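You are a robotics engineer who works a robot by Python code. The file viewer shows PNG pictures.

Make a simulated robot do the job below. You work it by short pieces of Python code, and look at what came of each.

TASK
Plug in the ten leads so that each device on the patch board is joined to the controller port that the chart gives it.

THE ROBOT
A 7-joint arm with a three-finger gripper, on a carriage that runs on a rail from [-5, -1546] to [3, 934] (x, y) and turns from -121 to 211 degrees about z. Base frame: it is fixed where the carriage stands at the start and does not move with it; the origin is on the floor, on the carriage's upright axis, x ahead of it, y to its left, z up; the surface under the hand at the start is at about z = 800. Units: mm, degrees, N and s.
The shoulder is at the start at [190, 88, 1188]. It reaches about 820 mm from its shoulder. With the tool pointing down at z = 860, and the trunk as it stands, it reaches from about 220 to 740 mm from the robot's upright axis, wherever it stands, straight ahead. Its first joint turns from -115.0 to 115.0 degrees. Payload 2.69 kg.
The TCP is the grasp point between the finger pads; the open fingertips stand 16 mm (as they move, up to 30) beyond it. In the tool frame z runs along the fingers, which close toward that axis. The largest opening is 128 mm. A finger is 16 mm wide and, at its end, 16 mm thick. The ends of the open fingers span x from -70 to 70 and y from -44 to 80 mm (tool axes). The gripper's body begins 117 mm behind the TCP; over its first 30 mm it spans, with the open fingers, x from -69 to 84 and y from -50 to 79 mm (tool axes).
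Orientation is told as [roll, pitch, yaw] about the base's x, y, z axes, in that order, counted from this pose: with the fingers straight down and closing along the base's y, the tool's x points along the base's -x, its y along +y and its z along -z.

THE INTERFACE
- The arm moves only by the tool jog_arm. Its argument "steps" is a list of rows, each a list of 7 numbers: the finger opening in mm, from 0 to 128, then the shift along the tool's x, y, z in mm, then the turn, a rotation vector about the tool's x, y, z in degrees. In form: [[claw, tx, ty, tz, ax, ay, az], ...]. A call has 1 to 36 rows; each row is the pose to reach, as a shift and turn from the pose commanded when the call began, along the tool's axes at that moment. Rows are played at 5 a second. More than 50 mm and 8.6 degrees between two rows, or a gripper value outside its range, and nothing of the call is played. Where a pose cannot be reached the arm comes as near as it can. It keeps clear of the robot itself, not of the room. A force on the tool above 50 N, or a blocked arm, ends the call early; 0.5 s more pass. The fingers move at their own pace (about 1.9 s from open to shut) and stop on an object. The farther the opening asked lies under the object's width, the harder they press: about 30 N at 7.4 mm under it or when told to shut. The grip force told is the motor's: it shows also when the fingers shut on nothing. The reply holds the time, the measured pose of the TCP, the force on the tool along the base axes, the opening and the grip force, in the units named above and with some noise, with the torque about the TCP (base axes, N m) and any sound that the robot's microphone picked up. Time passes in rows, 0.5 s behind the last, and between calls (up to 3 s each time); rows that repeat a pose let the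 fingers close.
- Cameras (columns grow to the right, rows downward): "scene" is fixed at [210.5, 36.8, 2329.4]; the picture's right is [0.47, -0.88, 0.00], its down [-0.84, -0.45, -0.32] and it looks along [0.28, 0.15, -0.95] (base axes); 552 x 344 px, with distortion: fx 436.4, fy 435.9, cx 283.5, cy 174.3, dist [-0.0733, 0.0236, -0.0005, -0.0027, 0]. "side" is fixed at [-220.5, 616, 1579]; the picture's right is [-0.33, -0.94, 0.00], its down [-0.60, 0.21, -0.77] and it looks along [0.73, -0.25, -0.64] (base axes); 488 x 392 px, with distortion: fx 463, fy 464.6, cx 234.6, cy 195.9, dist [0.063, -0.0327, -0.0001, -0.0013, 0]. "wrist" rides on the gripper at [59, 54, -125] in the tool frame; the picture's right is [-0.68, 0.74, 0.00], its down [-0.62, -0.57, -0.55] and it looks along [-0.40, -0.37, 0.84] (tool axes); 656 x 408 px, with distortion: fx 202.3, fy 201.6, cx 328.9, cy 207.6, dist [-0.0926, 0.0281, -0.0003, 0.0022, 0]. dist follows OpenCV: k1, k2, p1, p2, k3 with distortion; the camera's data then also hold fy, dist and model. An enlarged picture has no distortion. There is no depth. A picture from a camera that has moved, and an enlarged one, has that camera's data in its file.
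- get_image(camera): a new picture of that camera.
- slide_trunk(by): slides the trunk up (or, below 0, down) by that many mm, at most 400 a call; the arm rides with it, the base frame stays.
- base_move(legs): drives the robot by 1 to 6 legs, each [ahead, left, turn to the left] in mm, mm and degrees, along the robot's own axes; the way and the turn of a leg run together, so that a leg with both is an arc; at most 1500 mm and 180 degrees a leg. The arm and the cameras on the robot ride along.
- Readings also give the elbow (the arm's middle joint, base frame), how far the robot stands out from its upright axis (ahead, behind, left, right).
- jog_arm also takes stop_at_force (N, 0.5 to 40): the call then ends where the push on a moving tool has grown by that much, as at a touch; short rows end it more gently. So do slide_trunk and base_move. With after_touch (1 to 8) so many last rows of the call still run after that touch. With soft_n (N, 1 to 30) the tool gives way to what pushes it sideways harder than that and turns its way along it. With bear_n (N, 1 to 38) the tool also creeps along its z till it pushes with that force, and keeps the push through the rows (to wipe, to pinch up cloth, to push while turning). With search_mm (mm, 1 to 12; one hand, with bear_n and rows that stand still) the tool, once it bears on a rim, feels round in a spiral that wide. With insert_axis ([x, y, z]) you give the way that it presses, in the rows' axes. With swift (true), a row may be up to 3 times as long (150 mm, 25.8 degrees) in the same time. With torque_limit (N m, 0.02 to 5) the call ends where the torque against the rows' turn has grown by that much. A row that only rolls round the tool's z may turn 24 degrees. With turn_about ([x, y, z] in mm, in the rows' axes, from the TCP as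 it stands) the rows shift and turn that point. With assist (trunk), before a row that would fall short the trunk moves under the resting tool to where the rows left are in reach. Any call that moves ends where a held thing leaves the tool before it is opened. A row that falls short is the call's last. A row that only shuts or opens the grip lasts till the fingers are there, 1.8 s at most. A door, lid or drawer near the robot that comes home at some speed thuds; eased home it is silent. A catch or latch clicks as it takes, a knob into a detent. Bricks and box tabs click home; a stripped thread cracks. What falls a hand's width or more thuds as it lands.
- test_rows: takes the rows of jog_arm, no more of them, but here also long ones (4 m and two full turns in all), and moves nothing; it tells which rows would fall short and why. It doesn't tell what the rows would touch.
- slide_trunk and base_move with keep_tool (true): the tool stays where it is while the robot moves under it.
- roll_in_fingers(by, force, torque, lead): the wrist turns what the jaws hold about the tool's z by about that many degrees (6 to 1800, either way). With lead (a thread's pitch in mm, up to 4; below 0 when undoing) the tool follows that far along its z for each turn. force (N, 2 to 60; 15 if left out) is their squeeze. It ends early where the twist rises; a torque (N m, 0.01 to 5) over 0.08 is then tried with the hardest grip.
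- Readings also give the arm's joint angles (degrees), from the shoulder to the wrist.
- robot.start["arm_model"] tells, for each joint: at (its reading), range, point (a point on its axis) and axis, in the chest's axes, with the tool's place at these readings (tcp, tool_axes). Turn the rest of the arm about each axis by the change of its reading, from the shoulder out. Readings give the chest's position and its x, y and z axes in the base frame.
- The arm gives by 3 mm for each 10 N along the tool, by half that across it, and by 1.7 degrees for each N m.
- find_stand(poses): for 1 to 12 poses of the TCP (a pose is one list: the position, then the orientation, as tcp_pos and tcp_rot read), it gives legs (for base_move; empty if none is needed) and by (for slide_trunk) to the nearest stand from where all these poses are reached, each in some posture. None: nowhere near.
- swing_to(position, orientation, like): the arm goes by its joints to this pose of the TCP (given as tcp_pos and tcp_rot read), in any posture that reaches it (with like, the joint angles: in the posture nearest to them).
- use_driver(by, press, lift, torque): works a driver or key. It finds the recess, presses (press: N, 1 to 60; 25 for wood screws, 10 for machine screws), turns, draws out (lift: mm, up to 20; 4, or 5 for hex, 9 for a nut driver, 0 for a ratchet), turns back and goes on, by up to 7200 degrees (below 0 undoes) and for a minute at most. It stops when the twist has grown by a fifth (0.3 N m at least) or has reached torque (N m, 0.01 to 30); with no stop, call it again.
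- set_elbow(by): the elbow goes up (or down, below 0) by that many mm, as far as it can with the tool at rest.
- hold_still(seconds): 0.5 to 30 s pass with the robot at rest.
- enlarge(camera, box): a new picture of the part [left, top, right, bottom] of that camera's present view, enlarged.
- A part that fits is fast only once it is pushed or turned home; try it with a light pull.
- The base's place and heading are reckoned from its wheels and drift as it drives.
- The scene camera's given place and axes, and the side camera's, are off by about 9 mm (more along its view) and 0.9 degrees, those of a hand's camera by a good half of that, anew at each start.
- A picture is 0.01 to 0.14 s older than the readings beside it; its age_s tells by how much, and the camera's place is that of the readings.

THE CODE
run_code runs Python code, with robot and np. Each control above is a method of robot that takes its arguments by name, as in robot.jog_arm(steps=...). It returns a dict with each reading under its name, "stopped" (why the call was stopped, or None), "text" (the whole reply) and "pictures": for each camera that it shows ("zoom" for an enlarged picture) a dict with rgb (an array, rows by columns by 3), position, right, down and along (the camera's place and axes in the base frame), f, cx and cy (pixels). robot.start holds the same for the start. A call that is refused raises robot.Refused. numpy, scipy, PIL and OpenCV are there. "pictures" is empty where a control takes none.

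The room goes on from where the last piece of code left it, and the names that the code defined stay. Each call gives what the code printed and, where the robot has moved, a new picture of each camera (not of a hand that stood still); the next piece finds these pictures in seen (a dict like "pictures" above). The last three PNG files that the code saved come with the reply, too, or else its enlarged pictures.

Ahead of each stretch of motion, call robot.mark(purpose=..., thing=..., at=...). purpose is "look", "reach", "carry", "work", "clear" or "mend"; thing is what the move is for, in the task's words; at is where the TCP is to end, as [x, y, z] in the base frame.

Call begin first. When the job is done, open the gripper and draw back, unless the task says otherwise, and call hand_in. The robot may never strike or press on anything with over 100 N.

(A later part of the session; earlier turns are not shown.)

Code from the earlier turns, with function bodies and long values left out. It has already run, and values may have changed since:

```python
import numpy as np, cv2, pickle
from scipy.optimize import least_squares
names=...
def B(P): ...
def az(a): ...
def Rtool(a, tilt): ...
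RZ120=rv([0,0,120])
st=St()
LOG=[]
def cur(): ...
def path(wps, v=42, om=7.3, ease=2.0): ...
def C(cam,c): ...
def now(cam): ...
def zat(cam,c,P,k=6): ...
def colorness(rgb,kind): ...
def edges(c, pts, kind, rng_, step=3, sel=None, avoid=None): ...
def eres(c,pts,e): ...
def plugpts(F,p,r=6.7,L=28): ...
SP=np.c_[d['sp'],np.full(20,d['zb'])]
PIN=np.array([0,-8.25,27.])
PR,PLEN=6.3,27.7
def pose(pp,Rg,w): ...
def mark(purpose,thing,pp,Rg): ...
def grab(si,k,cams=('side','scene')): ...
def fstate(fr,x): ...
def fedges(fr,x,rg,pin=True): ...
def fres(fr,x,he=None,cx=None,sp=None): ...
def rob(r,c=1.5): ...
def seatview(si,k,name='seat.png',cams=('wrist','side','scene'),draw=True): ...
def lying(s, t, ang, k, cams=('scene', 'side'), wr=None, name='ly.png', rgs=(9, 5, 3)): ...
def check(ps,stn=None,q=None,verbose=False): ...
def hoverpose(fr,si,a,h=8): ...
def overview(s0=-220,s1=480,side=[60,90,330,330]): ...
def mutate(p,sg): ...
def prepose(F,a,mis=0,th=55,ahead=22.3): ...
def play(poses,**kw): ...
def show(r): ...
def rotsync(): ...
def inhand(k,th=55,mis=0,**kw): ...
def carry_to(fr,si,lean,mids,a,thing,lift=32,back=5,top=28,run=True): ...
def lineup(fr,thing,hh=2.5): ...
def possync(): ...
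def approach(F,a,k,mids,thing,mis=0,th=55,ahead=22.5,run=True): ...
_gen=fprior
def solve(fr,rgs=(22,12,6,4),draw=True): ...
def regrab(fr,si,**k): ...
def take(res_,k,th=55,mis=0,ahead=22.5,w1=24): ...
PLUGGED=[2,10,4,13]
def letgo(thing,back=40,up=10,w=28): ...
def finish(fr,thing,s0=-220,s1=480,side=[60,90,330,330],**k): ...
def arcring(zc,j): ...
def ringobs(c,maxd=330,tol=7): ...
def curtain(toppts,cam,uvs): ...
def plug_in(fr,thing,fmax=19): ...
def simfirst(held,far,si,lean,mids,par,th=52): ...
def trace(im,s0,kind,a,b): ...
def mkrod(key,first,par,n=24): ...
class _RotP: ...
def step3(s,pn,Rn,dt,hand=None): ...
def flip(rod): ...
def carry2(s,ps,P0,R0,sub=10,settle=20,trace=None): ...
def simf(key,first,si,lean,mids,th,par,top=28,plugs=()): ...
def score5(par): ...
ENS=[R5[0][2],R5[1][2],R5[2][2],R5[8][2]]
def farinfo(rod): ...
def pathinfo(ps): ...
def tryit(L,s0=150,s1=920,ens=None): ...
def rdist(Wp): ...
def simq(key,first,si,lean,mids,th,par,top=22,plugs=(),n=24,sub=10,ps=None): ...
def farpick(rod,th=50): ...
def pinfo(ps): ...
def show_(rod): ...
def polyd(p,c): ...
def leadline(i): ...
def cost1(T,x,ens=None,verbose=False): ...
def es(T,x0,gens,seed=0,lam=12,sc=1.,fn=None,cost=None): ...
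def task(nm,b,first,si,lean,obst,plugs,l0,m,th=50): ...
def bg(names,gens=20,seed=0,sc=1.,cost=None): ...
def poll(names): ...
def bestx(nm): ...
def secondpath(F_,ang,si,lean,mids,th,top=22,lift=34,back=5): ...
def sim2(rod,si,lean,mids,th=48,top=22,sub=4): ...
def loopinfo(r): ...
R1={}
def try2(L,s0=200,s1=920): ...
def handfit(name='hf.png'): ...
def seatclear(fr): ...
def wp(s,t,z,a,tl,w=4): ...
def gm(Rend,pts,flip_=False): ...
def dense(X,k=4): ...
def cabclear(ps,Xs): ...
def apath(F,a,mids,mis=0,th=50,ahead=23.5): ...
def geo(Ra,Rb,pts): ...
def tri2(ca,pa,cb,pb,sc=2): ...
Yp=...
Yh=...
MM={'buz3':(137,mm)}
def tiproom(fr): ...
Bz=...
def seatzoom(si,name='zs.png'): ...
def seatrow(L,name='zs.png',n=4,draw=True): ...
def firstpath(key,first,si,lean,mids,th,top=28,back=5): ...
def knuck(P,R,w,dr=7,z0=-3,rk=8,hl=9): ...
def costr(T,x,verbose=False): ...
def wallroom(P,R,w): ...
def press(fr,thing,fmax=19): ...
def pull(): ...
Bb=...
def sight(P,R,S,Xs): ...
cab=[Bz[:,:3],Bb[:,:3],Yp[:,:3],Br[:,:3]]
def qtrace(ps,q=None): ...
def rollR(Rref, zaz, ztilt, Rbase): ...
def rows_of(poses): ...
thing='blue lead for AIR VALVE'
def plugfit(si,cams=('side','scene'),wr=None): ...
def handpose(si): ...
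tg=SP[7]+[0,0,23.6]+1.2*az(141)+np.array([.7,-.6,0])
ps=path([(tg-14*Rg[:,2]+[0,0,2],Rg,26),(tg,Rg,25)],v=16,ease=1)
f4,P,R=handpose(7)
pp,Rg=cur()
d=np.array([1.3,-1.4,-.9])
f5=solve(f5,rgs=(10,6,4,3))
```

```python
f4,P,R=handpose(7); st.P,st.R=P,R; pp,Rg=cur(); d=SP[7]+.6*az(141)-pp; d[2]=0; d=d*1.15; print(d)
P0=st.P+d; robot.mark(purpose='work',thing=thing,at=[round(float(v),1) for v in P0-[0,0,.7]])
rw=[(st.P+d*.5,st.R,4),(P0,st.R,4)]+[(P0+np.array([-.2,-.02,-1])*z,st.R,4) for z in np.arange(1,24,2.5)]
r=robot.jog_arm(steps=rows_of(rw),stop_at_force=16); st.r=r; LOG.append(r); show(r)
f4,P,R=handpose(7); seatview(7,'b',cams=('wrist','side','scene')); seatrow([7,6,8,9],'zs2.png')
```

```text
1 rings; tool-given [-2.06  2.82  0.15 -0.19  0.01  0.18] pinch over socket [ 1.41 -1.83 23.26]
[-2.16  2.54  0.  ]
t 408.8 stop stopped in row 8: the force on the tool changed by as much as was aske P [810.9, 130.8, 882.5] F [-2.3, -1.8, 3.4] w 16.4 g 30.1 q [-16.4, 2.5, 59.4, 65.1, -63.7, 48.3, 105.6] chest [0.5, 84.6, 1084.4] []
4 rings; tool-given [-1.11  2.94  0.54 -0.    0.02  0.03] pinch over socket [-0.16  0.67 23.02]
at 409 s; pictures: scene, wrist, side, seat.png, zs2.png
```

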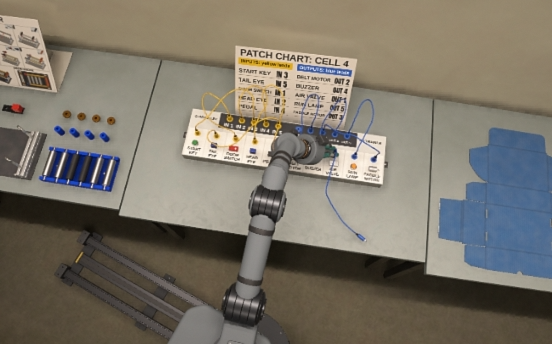

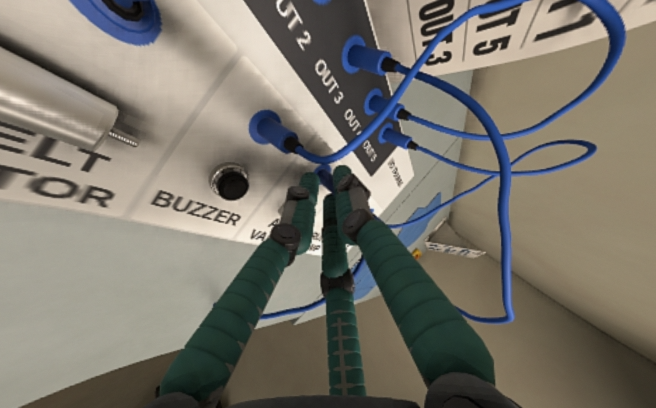

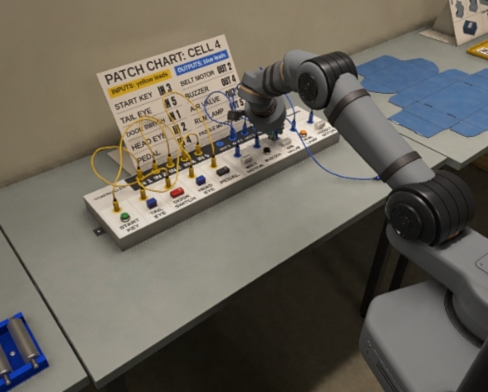

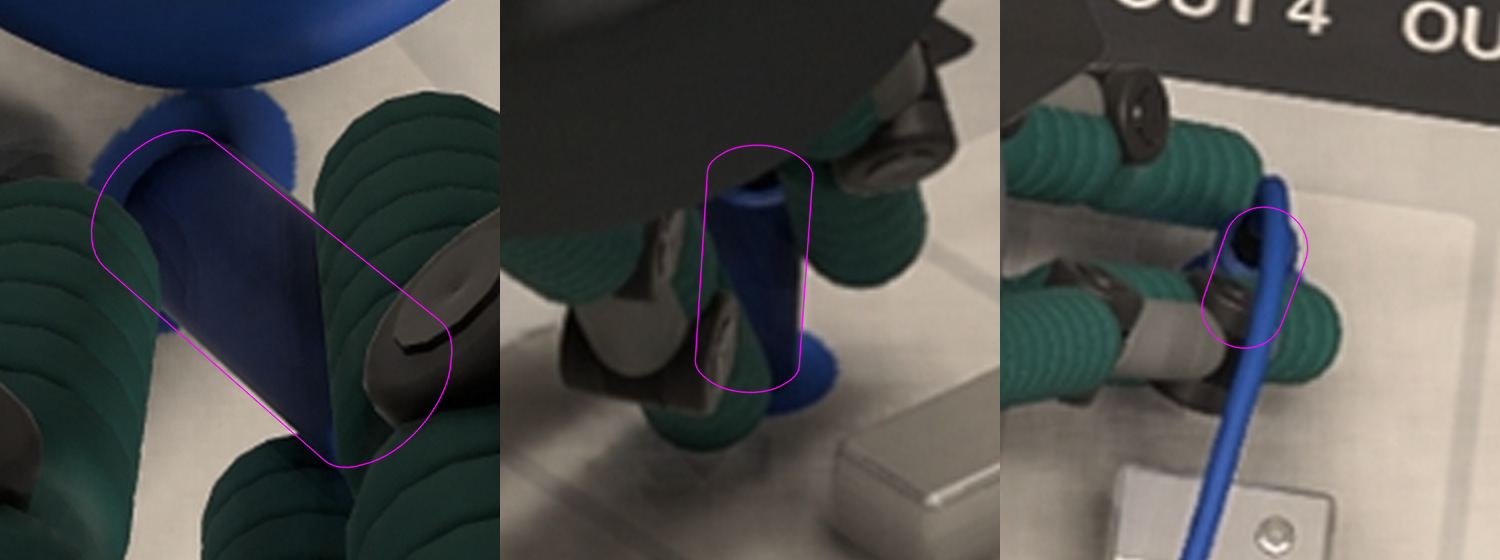

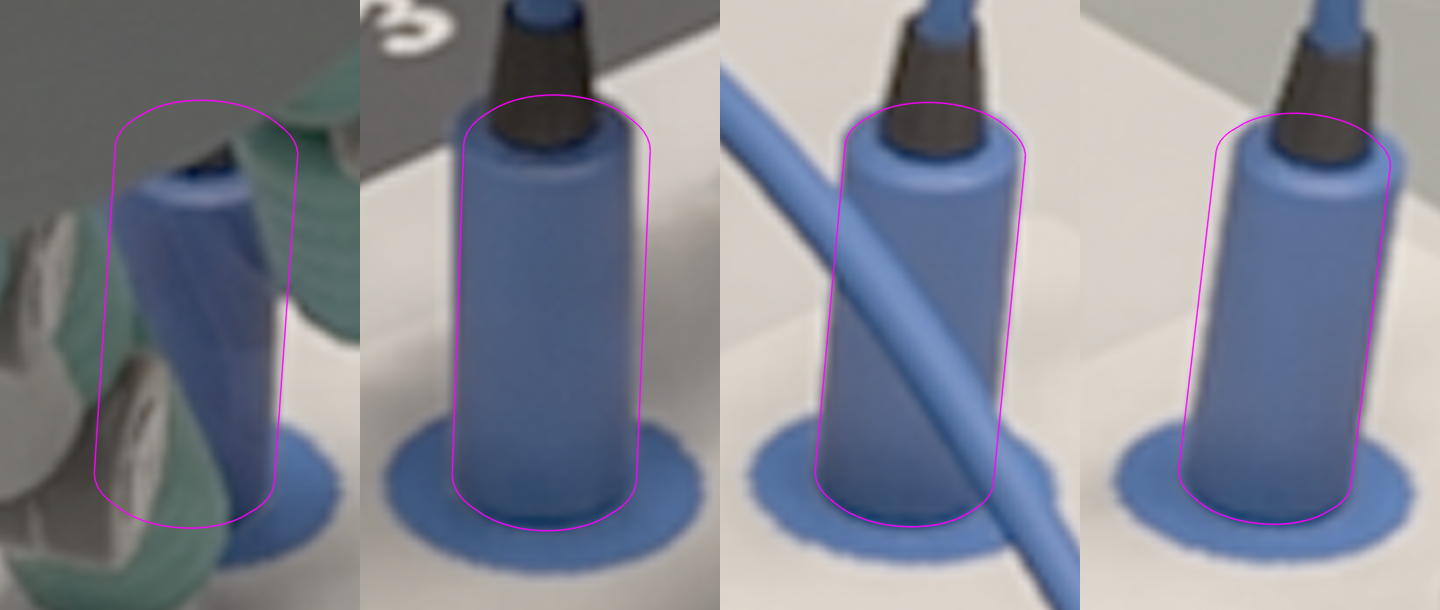

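```python
st.P,st.R=P,R; robot.mark(purpose='work',thing=thing,at=[round(float(v),1) for v in P])
r=pull(); held=r['stopped'] is not None and 'force on the tool' in r['stopped'] and r['width']>14; print(held)
f4,P,R=handpose(7)
if held and (P+R@RZ120.T@PIN-SP[7])[2]<24.3:
    st.P,st.R=P,R; PLUGGED.append(7); letgo(thing); overview(250,920,[150,40,420,260]); seatrow([7,6,8,9],'zs2.png'); print(plugfit(7))
```

```text
t 410.6 stop stopped in row 6: the force on the tool changed by as much as was aske P [810.9, 130.6, 882.9] F [0.6, -2.6, -0.1] w 16.4 g 29.6 q [-16.0, 2.4, 59.0, 65.0, -61.8, 48.3, 103.9] chest [0.6, 86.2, 1084.8] []
    err [ 0.6  -3.33 -0.95] [ 0.8   0.62 -0.14]
True
3 rings; tool-given [-0.99  3.52  0.15  0.11 -0.05  0.07] pinch over socket [-0.35  0.65 22.98]
t 412.0 stop - P [790.6, 147.2, 926.4] F [0.5, -0.4, 1.1] w 27.7 g 0.0 q [-17.5, 1.9, 51.1, 70.9, -61.2, 51.2, 102.5] chest [0.2, 86.3, 1084.8] []
    err [-0.12 -2.27  1.28] [-0.1   0.15 -0.02]
(array([ 0.07,  0.16, -0.15, -1.3 ,  2.45]), [43, 22])
at 412 s; pictures: scene, wrist, side, top.png, side.png, zs2.png
```

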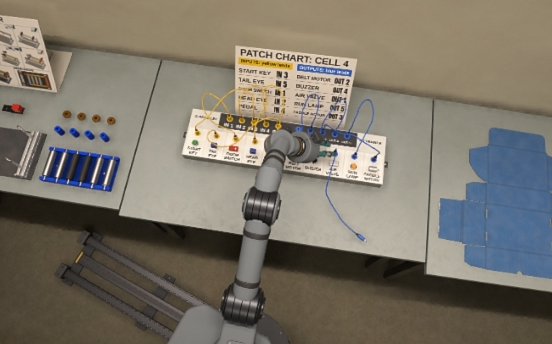

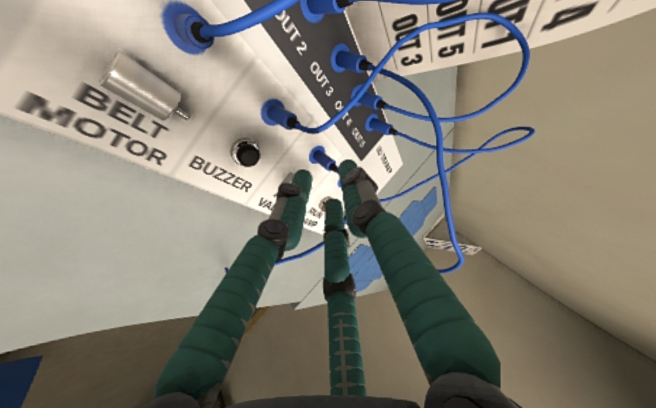

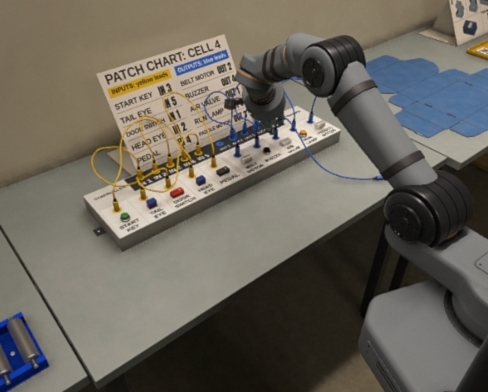

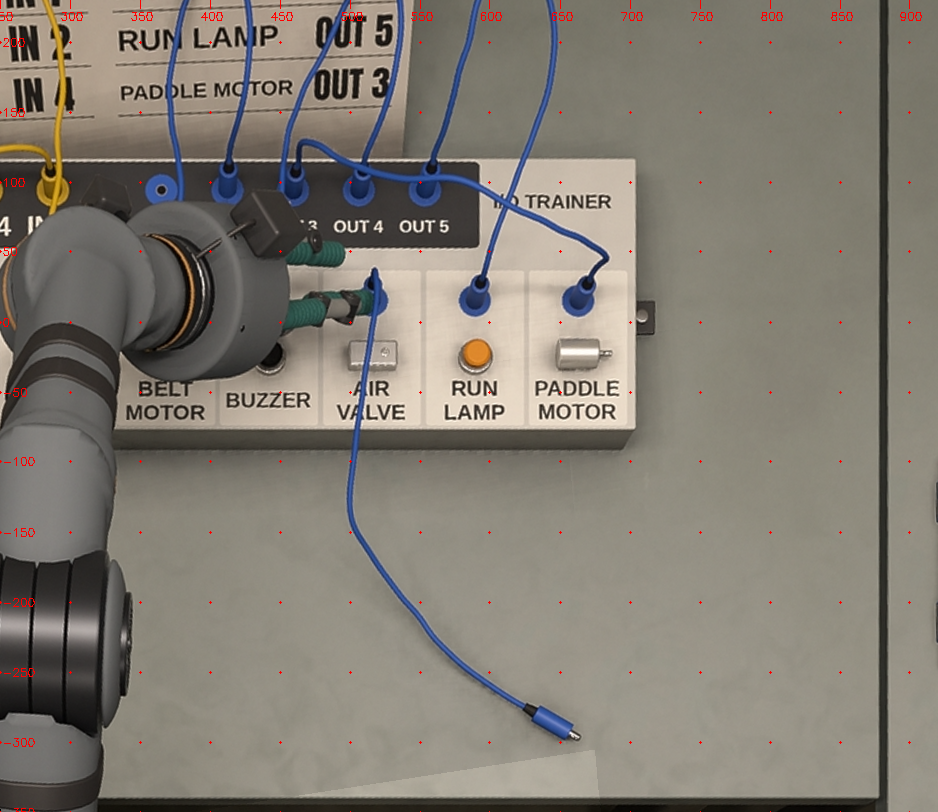

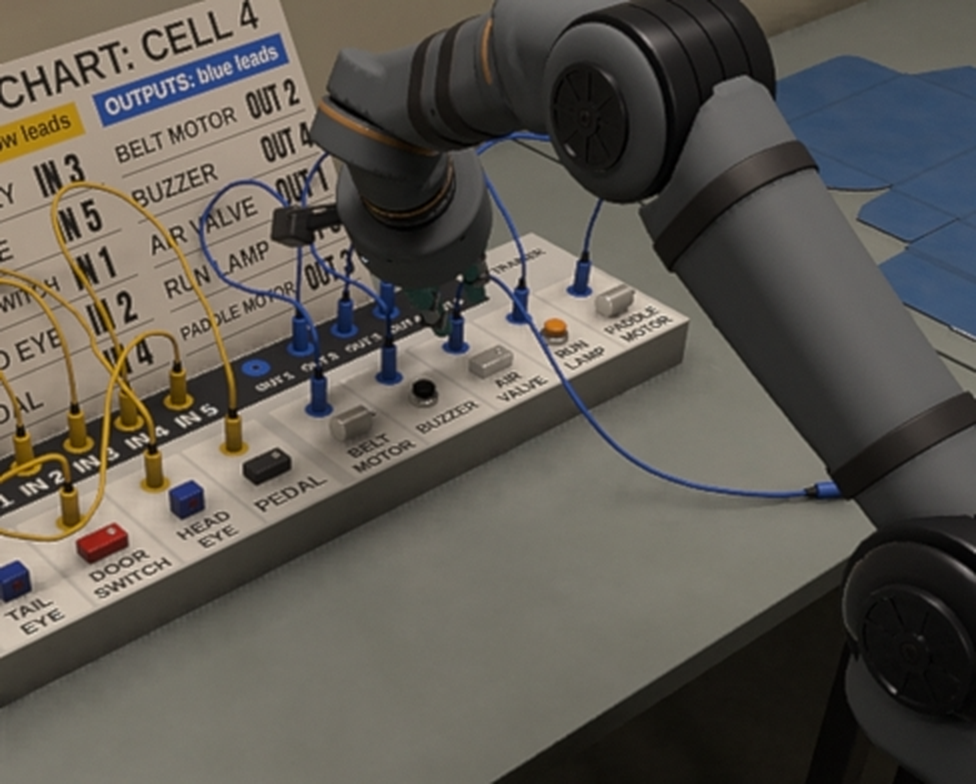

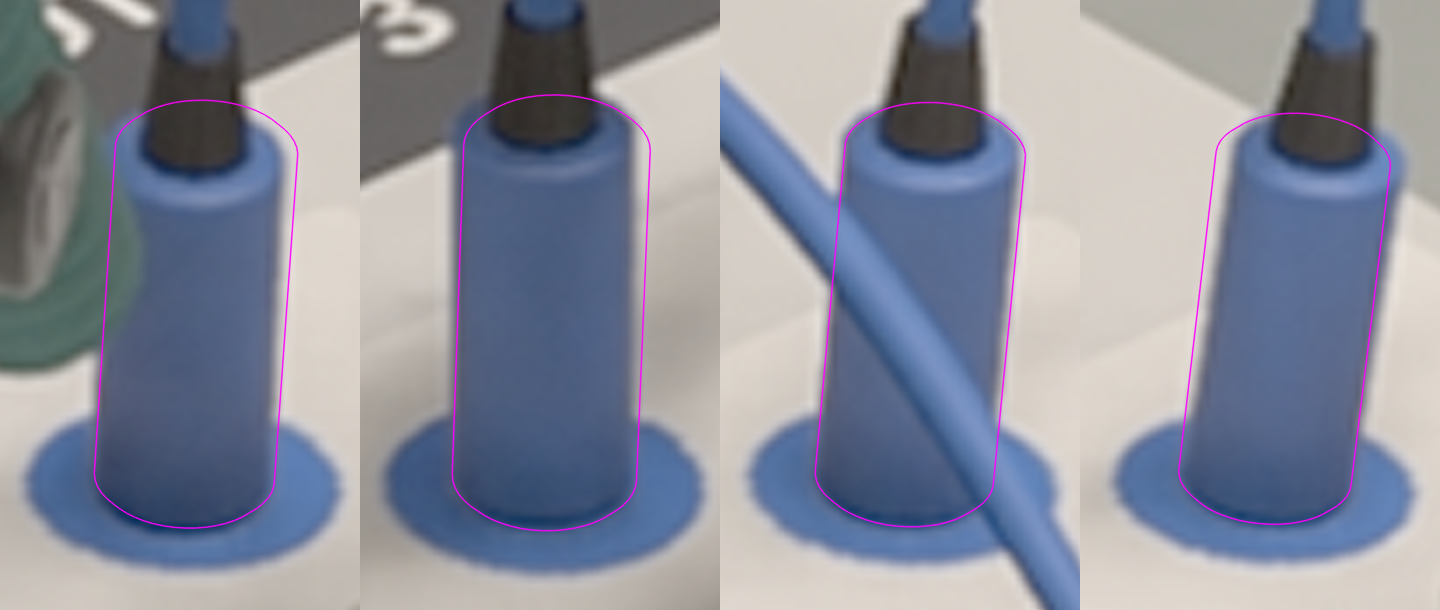

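```python
F,a0,_=lying(658,-293,-31,'b',cams=('scene',),name=None)
R1['airB']=[simq(('b',5),'left',7,141,MM['air'][1],50,p,n=18,sub=4) for p in ENS]; print([show_(r) for r in R1['airB']])
pp,Rg=cur(); b_=B(pp-22*Rg[:,2])[0]
m1=[(*b_,Rg,None)]+gm(Rtool(a0,45),[(455,-90,958,.14),(485,-175,955,.43),(565,-232,910,.76)])
print(cabclear(apath(F,a0,m1,th=50),[r.nodes() for r in R1['airB']]),cabclear(apath(F,a0,m1,th=50),cab))
approach(F,a0,'b',m1,thing,th=49,ahead=23.6,run=False)
L=[]
for lean,s1_,s2_ in((162,305,330),(166,315,336)):
    L.append(('airB',15,lean,geo(Rtool(a0,46),Rtool(lean,-41),[(540,-240,895,.25),(390,-160,945,.62),(s1_,-45,945,.92),(s2_,33,908,1)]),49,7))
L.append(('airB',15,215,geo(Rtool(a0,46),Rtool(215,-41),[(560,-240,895,.25),(460,-160,945,.62),(412,-45,945,.92),(392,33,908,1)]),49,7))
G2=try2(L,s0=200,s1=750)
for A,l in zip(G2,L): print(l[2],[cabclear(A[0].pi[-11:],[c_]) for c_ in(Bb[:,:3],Yp[:,:3],Bz[:,:3])],sight(*A[0].pi[-4][:2],SP[15],cab),sight(*A[0].pi[-3][:2],SP[15],cab))
```

```text
plug front [ 656.21 -292.84  807.33] heading -30.0 az 259.2 pitch 0.3 [64]
['(640,-278,809) -30° d449 c87', '(636,-274,809) -27° d438 c90', '(625,-273,808) -28° d443 c86', '(621,-285,809) -33° d452 c86']
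turn 135.0 about tool z -125.0
[-4, 3, 22, 37, 45, 47, 48, 51, 56, 61, 66, 72, 79, 85, 91, 89, 82, 74, 62, 47, 27, 22] [28, 40, 66, 90, 106, 123, 139, 155, 169, 180, 191, 201, 201, 201, 199, 192, 186, 182, 180, 178, 159, 151]
22 rows; ik err 0.0 q end [ -1.  -5.  59.  83. -74.  80. -32.] min [-18.  -5.  29.  72. -74.  52. -37.] max [ -1.   2.  59.  90. -47.  83. 102.] max step 10.0 {'table': (22, 21), 'board': (51, 0), 'dev': (31, 0), 'chart': (131, 0), 'plugs': (31, 0)}
   grasp ik 0.0 [ -0.  -5.  62.  83. -75.  77. -28.] {'table': 2, 'board': 102, 'dev': 128, 'chart': 270, 'plugs': 151}
airB ['apex(464,87,186)', 'apex(461,82,186)', 'apex(456,69,194)', 'apex(463,100,177)'] [ 26. 494.  21.] seat {'board': 4, 'dev': 50, 'plugs': 25} 494
airB ['apex(464,90,185)', 'apex(461,85,185)', 'apex(457,71,194)', 'apex(464,104,176)'] [ 25. 485.  27.] seat {'board': 4, 'dev': 50, 'plugs': 24} 484
airB ['apex(463,106,178)', 'apex(461,102,180)', 'apex(453,79,193)', 'apex(464,135,152)'] [ 22. 472.  21.] seat {'board': 4, 'dev': 40, 'plugs': 12} 471
162 [[115, 102, 87, 55, 32, 21, 2, 0, 2, 6, 11], [103, 79, 58, 25, 5, 10, 13, 10, 6, 5, 4], [159, 154, 145, 121, 104, 89, 72, 71, 71, 72, 73]] [35, 22] [41, 27]
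166 [[118, 101, 84, 55, 28, 18, 0, -1, 1, 5, 10], [116, 89, 64, 34, 14, 13, 15, 13, 10, 9, 6], [155, 148, 139, 118, 99, 85, 70, 69, 70, 71, 72]] [24, 13] [29, 18]
215 [[139, 109, 78, 42, 10, -9, -6, -5, -4, -3, -1], [187, 159, 133, 106, 87, 63, 48, 51, 52, 52, 53], [125, 98, 72, 44, 27, 33, 50, 47, 45, 44, 41]] [41, 36] [41, 37]
at 412 s; pictures: scene, wrist, side, sim.png
```

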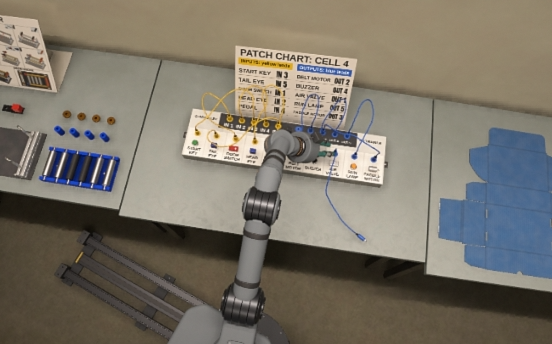

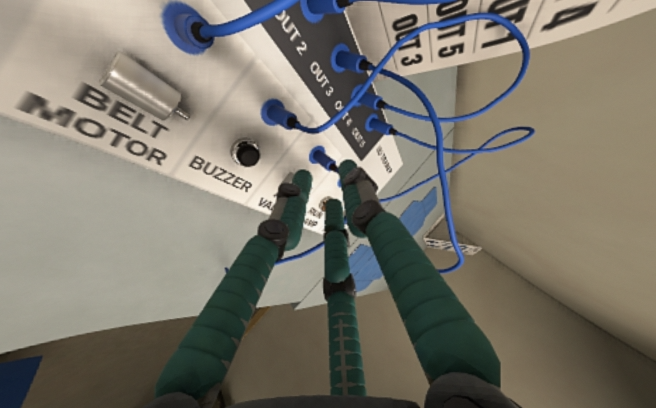

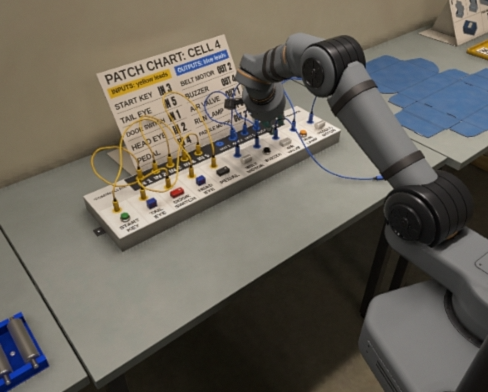

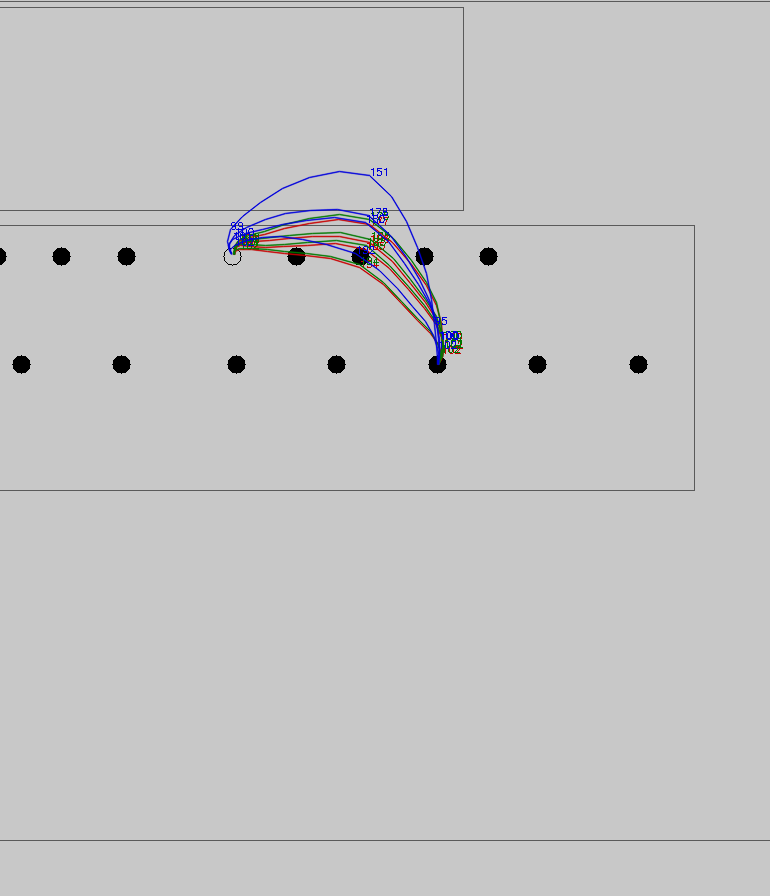

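```python
res_=approach(F,a0,'b',m1,thing,th=50,ahead=23.3)
```

```text
22 rows; ik err 0.0 q end [ -2.  -5.  60.  82. -75.  81. -31.] min [-18.  -5.  29.  72. -75.  52. -37.] max [ -2.   2.  60.  90. -47.  84. 102.] max step 10.0 {'table': (22, 21), 'board': (51, 0), 'dev': (31, 0), 'chart': (131, 0), 'plugs': (31, 0)}
   grasp ik 0.0 [ -1.  -5.  63.  83. -75.  78. -28.] {'table': 2, 'board': 100, 'dev': 125, 'chart': 266, 'plugs': 148}
t 416.9 stop - P [610.9, -63.6, 853.1] F [0.8, -0.1, -0.5] w 27.7 g 0.0 q [-2.5, -4.9, 60.5, 82.0, -74.9, 81.6, -31.4] chest [0.4, 86.5, 1084.8] []
    err [ 1.39 -0.97 -0.05] [-0.33 -0.07 -0.12]
plug [ 656.44 -292.84  806.59] moved [ 0.08 -0.22 -0.73] az 258.8 pitch 0.5 tool-cmd [ 0.35  4.13 -0.2 ] [-0.25 -0.13 -0.18] [65, 26, 33] [125, 58, 36]
at 417 s; pictures: scene, wrist, side, free.png
```

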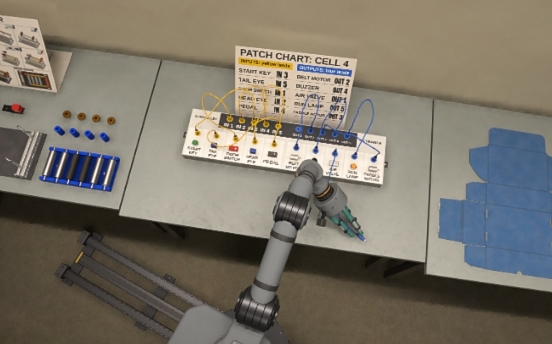

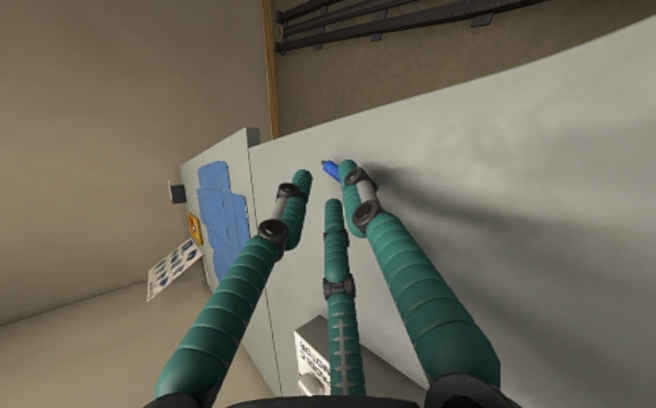

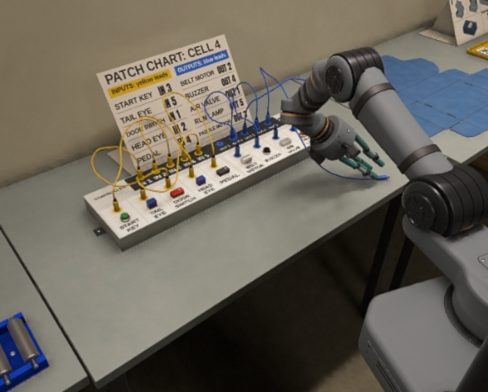

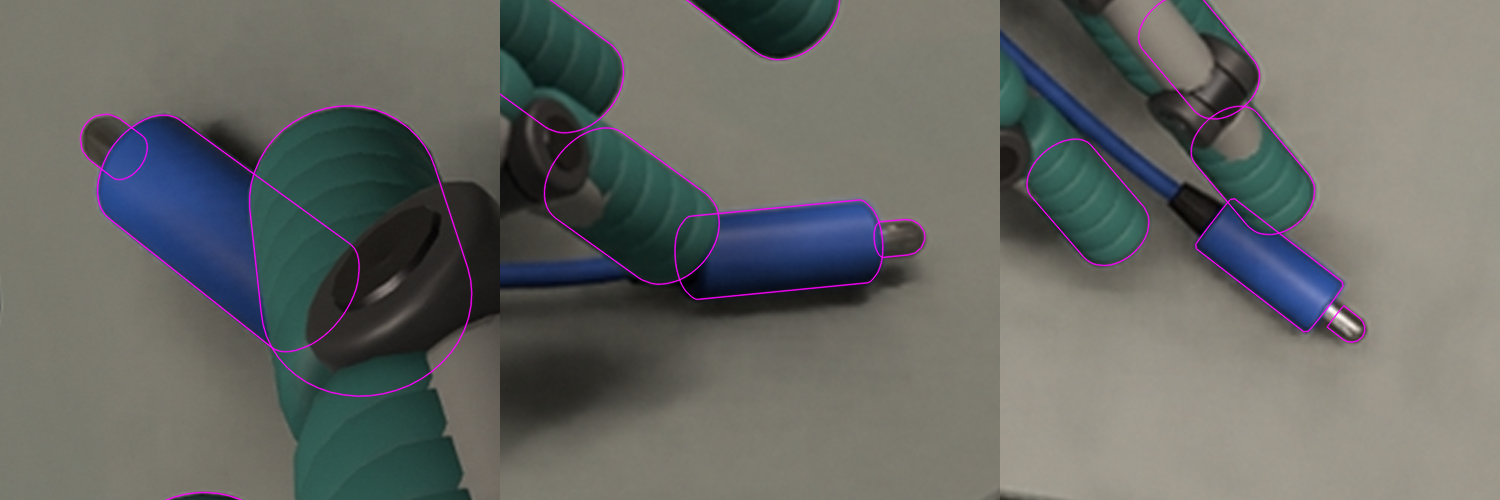

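```python
a0=res_[1]; fr=take(res_,'b',th=50,ahead=23.5)
if fr and fr['x'][7]>-2.3:
    fr1=fr; g1=geo(Rtool(a0,47),hoverpose(fr,15,165)[1],[(540,-240,895,.25),(392,-160,945,.62),(314,-45,945,.92),(335,33,908,1)])
    fr=carry_to(fr,15,165,g1,a0,thing,top=8)
    if fr: seatclear(fr); print(tiproom(fr))
```

```text
t 419.5 stop stopped in row 9: the force on the tool changed by as much as was aske P [606.8, -80.6, 832.8] F [0.7, -0.1, 0.8] w 24.1 g 0.1 q [-0.9, -4.6, 62.9, 83.0, -75.9, 77.9, -27.9] chest [0.1, 86.4, 1084.8] []
touch at pinch z 808.8, plug axis 806.6
t 420.5 stop - P [606.1, -80.6, 833.4] F [0.4, -0.7, -0.4] w 16.5 g 30.0 q [-1.0, -4.6, 63.1, 82.7, -76.0, 78.0, -28.0] chest [0.2, 86.4, 1084.8] []
    err [-1.12 -4.37  2.08] [-0.33 -0.07  0.08]
tool-given [ 1.03  3.39 -1.31  0.1   0.13 -0.06] | in hand: side -0.1 up -1.9 ahead 22.5 pitch 4.3 yaw 0.3 dw -1.6 | rings 0 False med res 0.22 [[69, 35], [22, 18], [14, 0]]
22 rows; ik err 0.1 q end [-22.  -0.  60.  58. -52.  41.  85.] min [-25.  -7.  25.  58. -75.  38. -33.] max [ -0.  -0.  61.  99. -39.  78.  97.] max step 12.0 {'table': (14, 0), 'board': (24, 21), 'dev': (46, 18), 'chart': (47, 21), 'plugs': (31, 18)}
   seated: {'table': 47, 'board': 3, 'dev': 50, 'chart': 35, 'plugs': 25}
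t 425.4 stop - P [829.1, 287.4, 901.2] F [-0.4, 0.6, 1.0] w 16.5 g 29.6 q [-22.1, -0.4, 60.6, 57.3, -51.9, 42.3, 84.7] chest [0.3, 86.4, 1084.8] []
    err [ 0.47 -0.95  0.35] [-0.44  0.06 -0.12]
tool-given [-0.78  1.89 -0.39  0.05  0.28  0.13] | in hand: side 0.1 up -1.4 ahead 22.5 pitch 5.0 yaw 0.7 dw -1.8 | rings 4 True med res 0.42 [[18, 0], [0, 0], [2, 0]]
tip-socket [-1.93  0.1   8.74] lean deg [-1.02 -0.53] | tool-cmd [-0.73  0.5   0.31] [-0.38  0.32  0.  ]
seated {'table': 46.8, 'board': 2.5, 'dev': 49.3, 'chart': 33.6, 'plugs': 24.2} reach [486.]
2.1122467914199765
at 426 s; pictures: scene, wrist, side, fit.png
```

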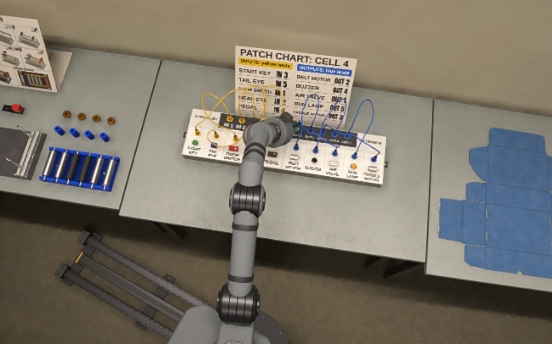

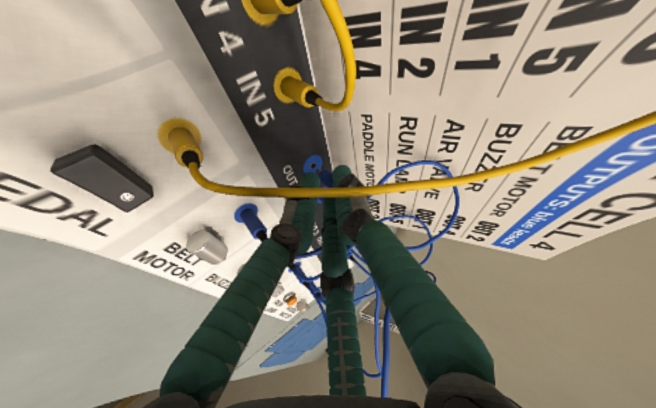

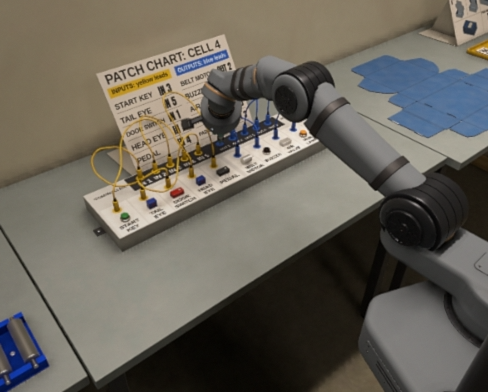

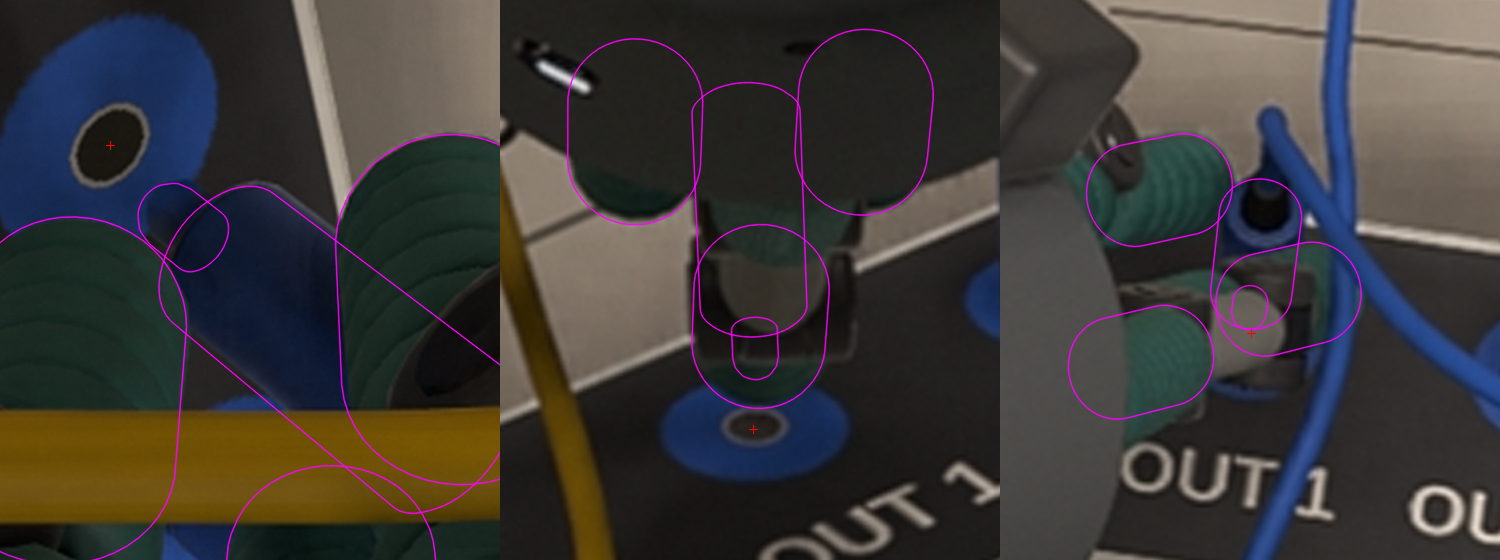

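```python
_grab=grab
def grab(si,k,cams=('side','scene')):
    f=_grab(si,k,cams)
    for cam,z in f['views']:
        if cam!='scene':
            z['rgb']=np.clip(z['rgb']*1.7,0,255).astype(np.uint8)
            for kk in('g',k): z['_'+kk]=colorness(z['rgb'],kk)
            z['_f']=cv2.GaussianBlur(z['rgb'].astype(np.float32),(0,0),0.8)
    return f
fr=regrab(fr1,15); print(tiproom(fr))
```

```text
tool-given [-0.81  1.87 -0.39  0.06  0.25  0.13] | in hand: side -0.0 up -2.1 ahead 23.1 pitch 3.1 yaw 1.9 dw -1.9 | rings 4 True med res 0.49 [[46, 5], [0, 2], [3, 0]]
tip-socket [-0.36 -1.01  8.16] lean deg [ 0.5  -2.25] | tool-cmd [-0.75  0.48  0.31] [-0.37  0.3   0.01]
3.5776452098198805
at 426 s; pictures: fit.png
```

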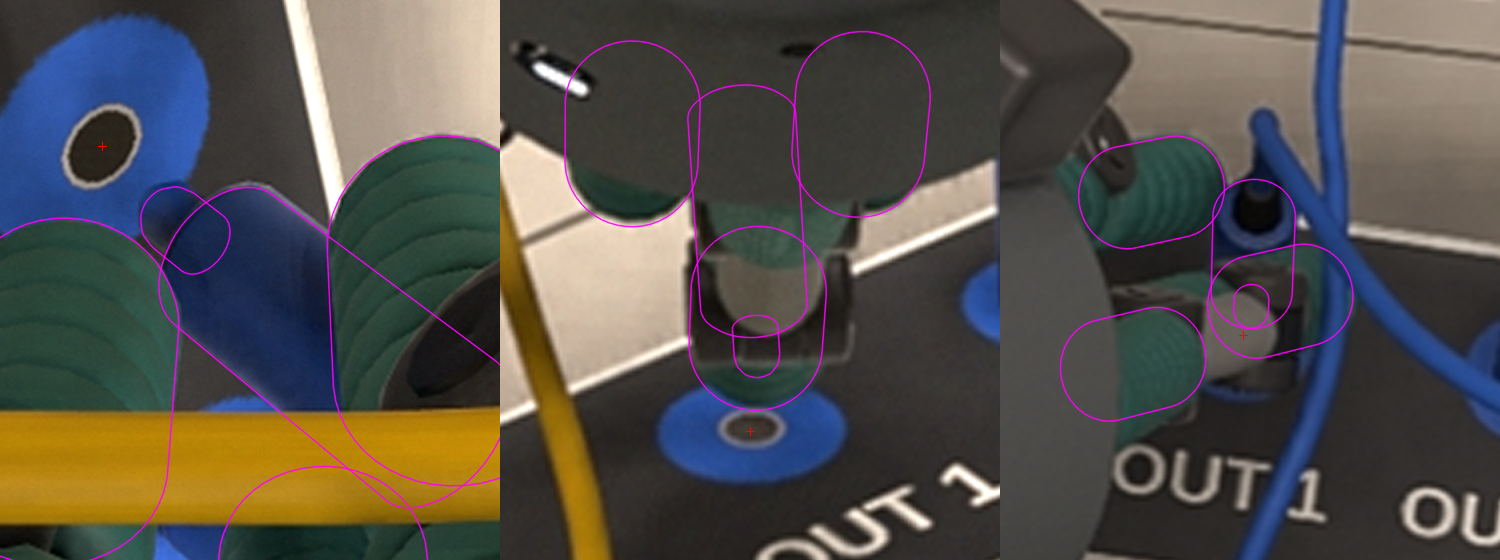

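```python
f=grab(15,'b'); f['x'][6:]=[0,-2.0,22.8,3.9,1.5,-1.8]; f['lock']=f['x'][6:].copy(); f['sg']=[.2,.4,.4,.8,.8,.3]; fr=solve(f)
def pull():
    fz=st.r['force'][2]; P0=st.P.copy(); st.held=False
    if st.r['width']<13: print('grip lost'); return st.r
    r=play([(P0+[0,0,z],st.R,4) for z in(2,3.5,4.6,5.5,6.3,7.1,7.9,8.7,9.5,10.3,11.1,11.9)],stop_at_force=float(np.clip(fz,0,6)+3.0)); st.held=bool(r['stopped']) and 'force on the tool' in r['stopped'] and r['width']>13; return r
f2,ok=finish(fr,thing,s0=-100,s1=800,side=[80,50,360,260])
```

```text
tool-given [-0.8   1.88 -0.38  0.06  0.26  0.13] | in hand: side -0.1 up -2.3 ahead 23.0 pitch 3.7 yaw 1.9 dw -2.0 | rings 4 True med res 0.49 [[47, 2], [0, 2], [3, 0]]
tip-socket [-0.53 -0.9   8.24] lean deg [-0.17 -2.06] | tool-cmd [-0.74  0.49  0.32] [-0.38  0.31  0.  ]
t 426.4 stop - P [829.2, 284.9, 895.2] F [0.5, -0.1, 0.0] w 16.5 g 29.5 q [-21.1, -0.4, 60.0, 59.6, -49.8, 38.5, 86.3] chest [0.3, 86.6, 1084.8] []
    err [ 0.18 -2.63 -0.39] [ 0.06  0.18 -0.09]
tool-given [-1.21  2.27  0.04 -0.1  -0.02  0.03] | in hand: side -0.1 up -2.5 ahead 23.3 pitch 4.1 yaw 2.4 dw -2.0 | rings 5 True med res 0.39 [[33, 6], [0, 0], [0, 0]]
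tip-socket [ 0.23 -1.06  2.13] lean deg [-0.29 -0.08] | tool-cmd [-0.63 -0.61 -0.09] [-0.07  0.16 -0.03]
t 429.2 stop stopped in row 11: the force on the tool changed by as much as was ask P [829.2, 284.9, 882.3] F [-0.9, -2.0, 3.6] w 16.5 g 30.2 q [-22.5, 0.9, 60.9, 62.3, -55.1, 34.9, 93.8] chest [-0.3, 85.4, 1084.8] ['heard: snap']
    err [ 5.35 -2.92 -0.09] [-0.52 -0.86 -0.02]
t 431.0 stop stopped in row 6: the force on the tool changed by as much as was aske P [829.1, 284.7, 882.7] F [1.7, 0.4, -2.1] w 16.5 g 30.1 q [-22.0, 0.4, 60.7, 61.9, -53.0, 35.5, 91.5] chest [0.4, 86.4, 1084.8] []
    err [ 1.34 -3.71 -0.  ] [-0.29 -0.17  0.01]
2 rings; tool-cmd [-0.42 -0.43 -0.01] pinch over socket [-0.49  0.07 21.9 ] depth if not slipped 10.4
snap True held True
t 432.5 stop - P [804.5, 289.4, 924.3] F [0.2, -0.6, -1.3] w 27.2 g 0.0 q [-23.1, 0.4, 51.4, 71.1, -53.8, 36.2, 92.7] chest [-0.1, 86.3, 1084.8] []
    err [ 1.51 -4.23  0.63] [-0.21 -0.11  0.01]
at 432 s; pictures: scene, wrist, side, a.png, top.png, side.png
```

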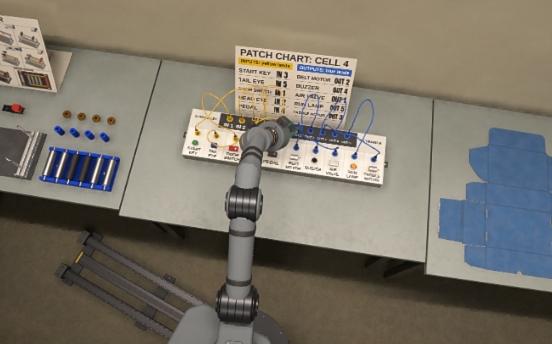

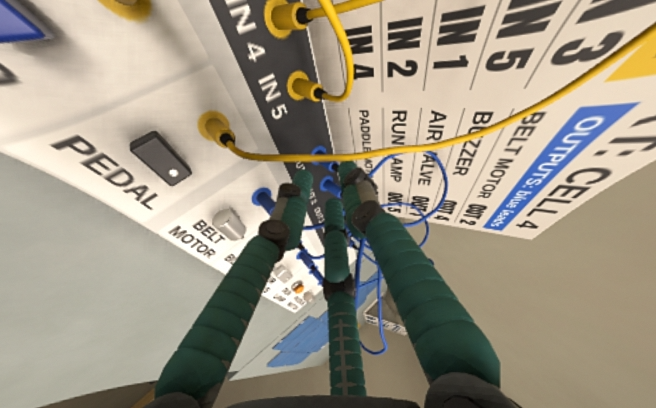

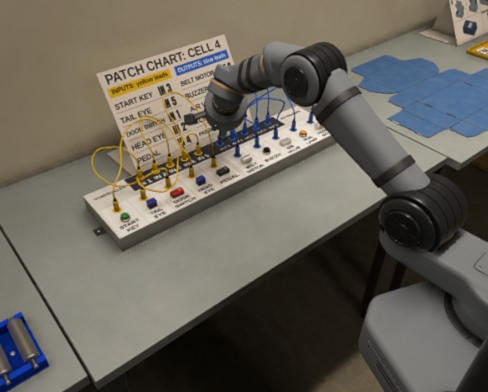

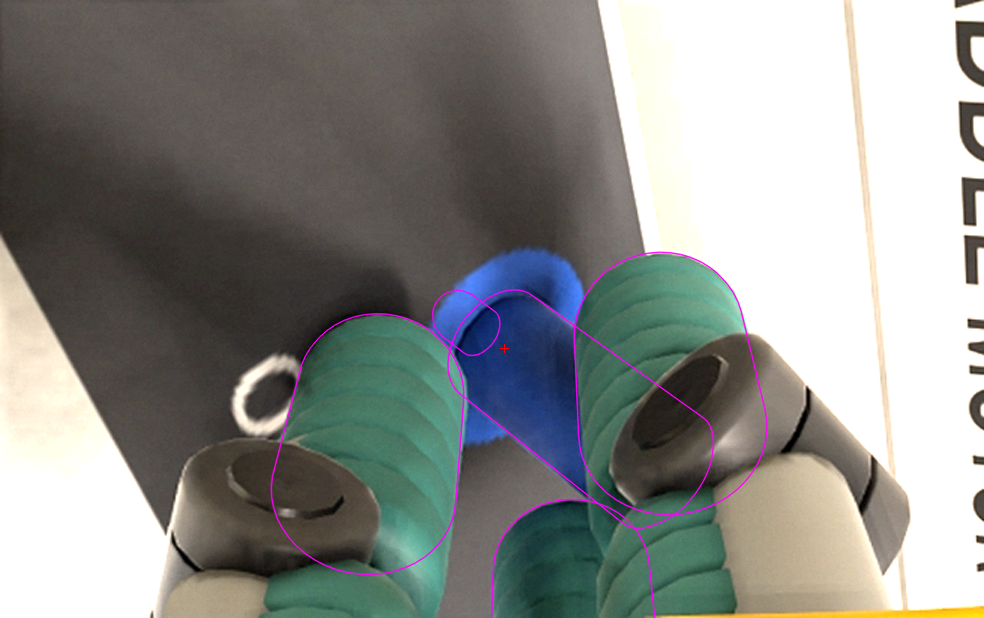

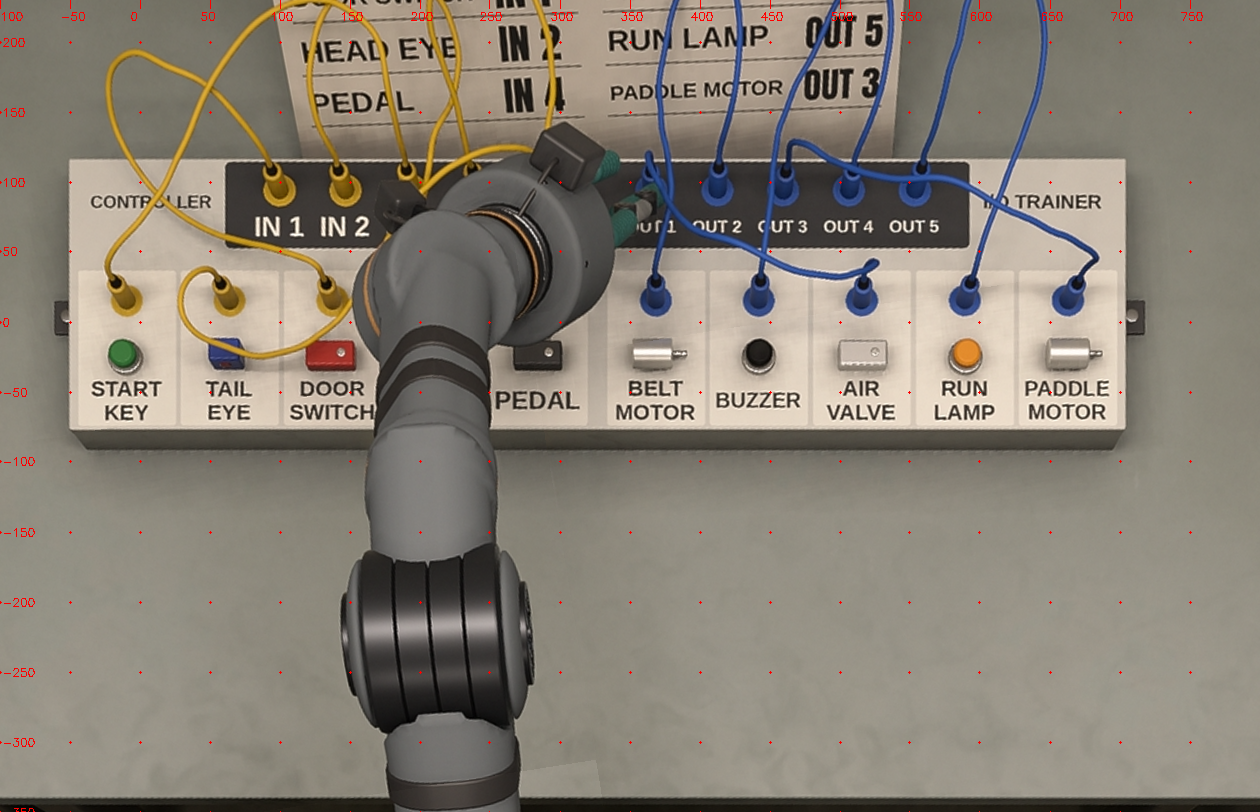

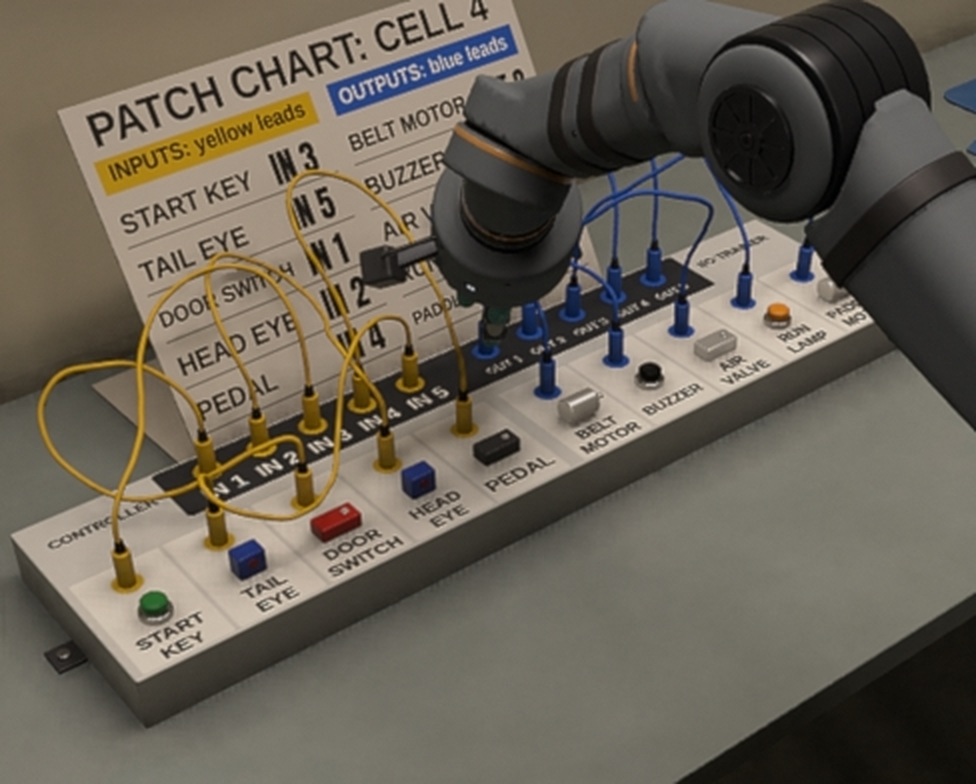

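```python
pp,Rg=cur(); end=wp(380,-245,985,150,12,70)
ps=path([(pp-42*Rg[:,2],Rg,28),wp(300,-85,985,163,-30,34),end]); check(ps); print(cabclear(ps,cab+[Yh[:,:3]])); t=robot.test_rows(steps=rows_of(ps))['text']; print(t)
if 'every row' in t:
    mark('clear','the ten leads',end[0],end[1]); r=play(ps)
    overview(-100,800,[75,45,365,278]); seatrow([15,16,17,18,19],'zs2.png')
```

```text
13 rows; ik err 0.0 q end [ -4.  -1.  26.  83. -23.  97.  34.] min [-25.  -4.  21.  72. -53.  37.  34.] max [ -4.   0.  50.  94. -22.  97.  92.] max step 8.0 {'table': (92, 0), 'board': (48, 0), 'dev': (55, 0), 'chart': (80, 0), 'plugs': (35, 0)}
[3, 17, 34, 63, 93, 115, 133, 153, 172, 192, 207, 213, 215]
every row is in reach
t 435.3 stop - P [549.7, 163.6, 1016.0] F [0.6, 0.3, 0.2] w 70.5 g 0.0 q [-4.6, -0.8, 25.0, 83.9, -22.7, 97.1, 34.3] chest [-0.0, 86.2, 1084.8] []
    err [-2.24 -0.04  2.87] [0.01 0.04 0.06]
at 435 s; pictures: scene, wrist, side, top.png, side.png, zs2.png
```

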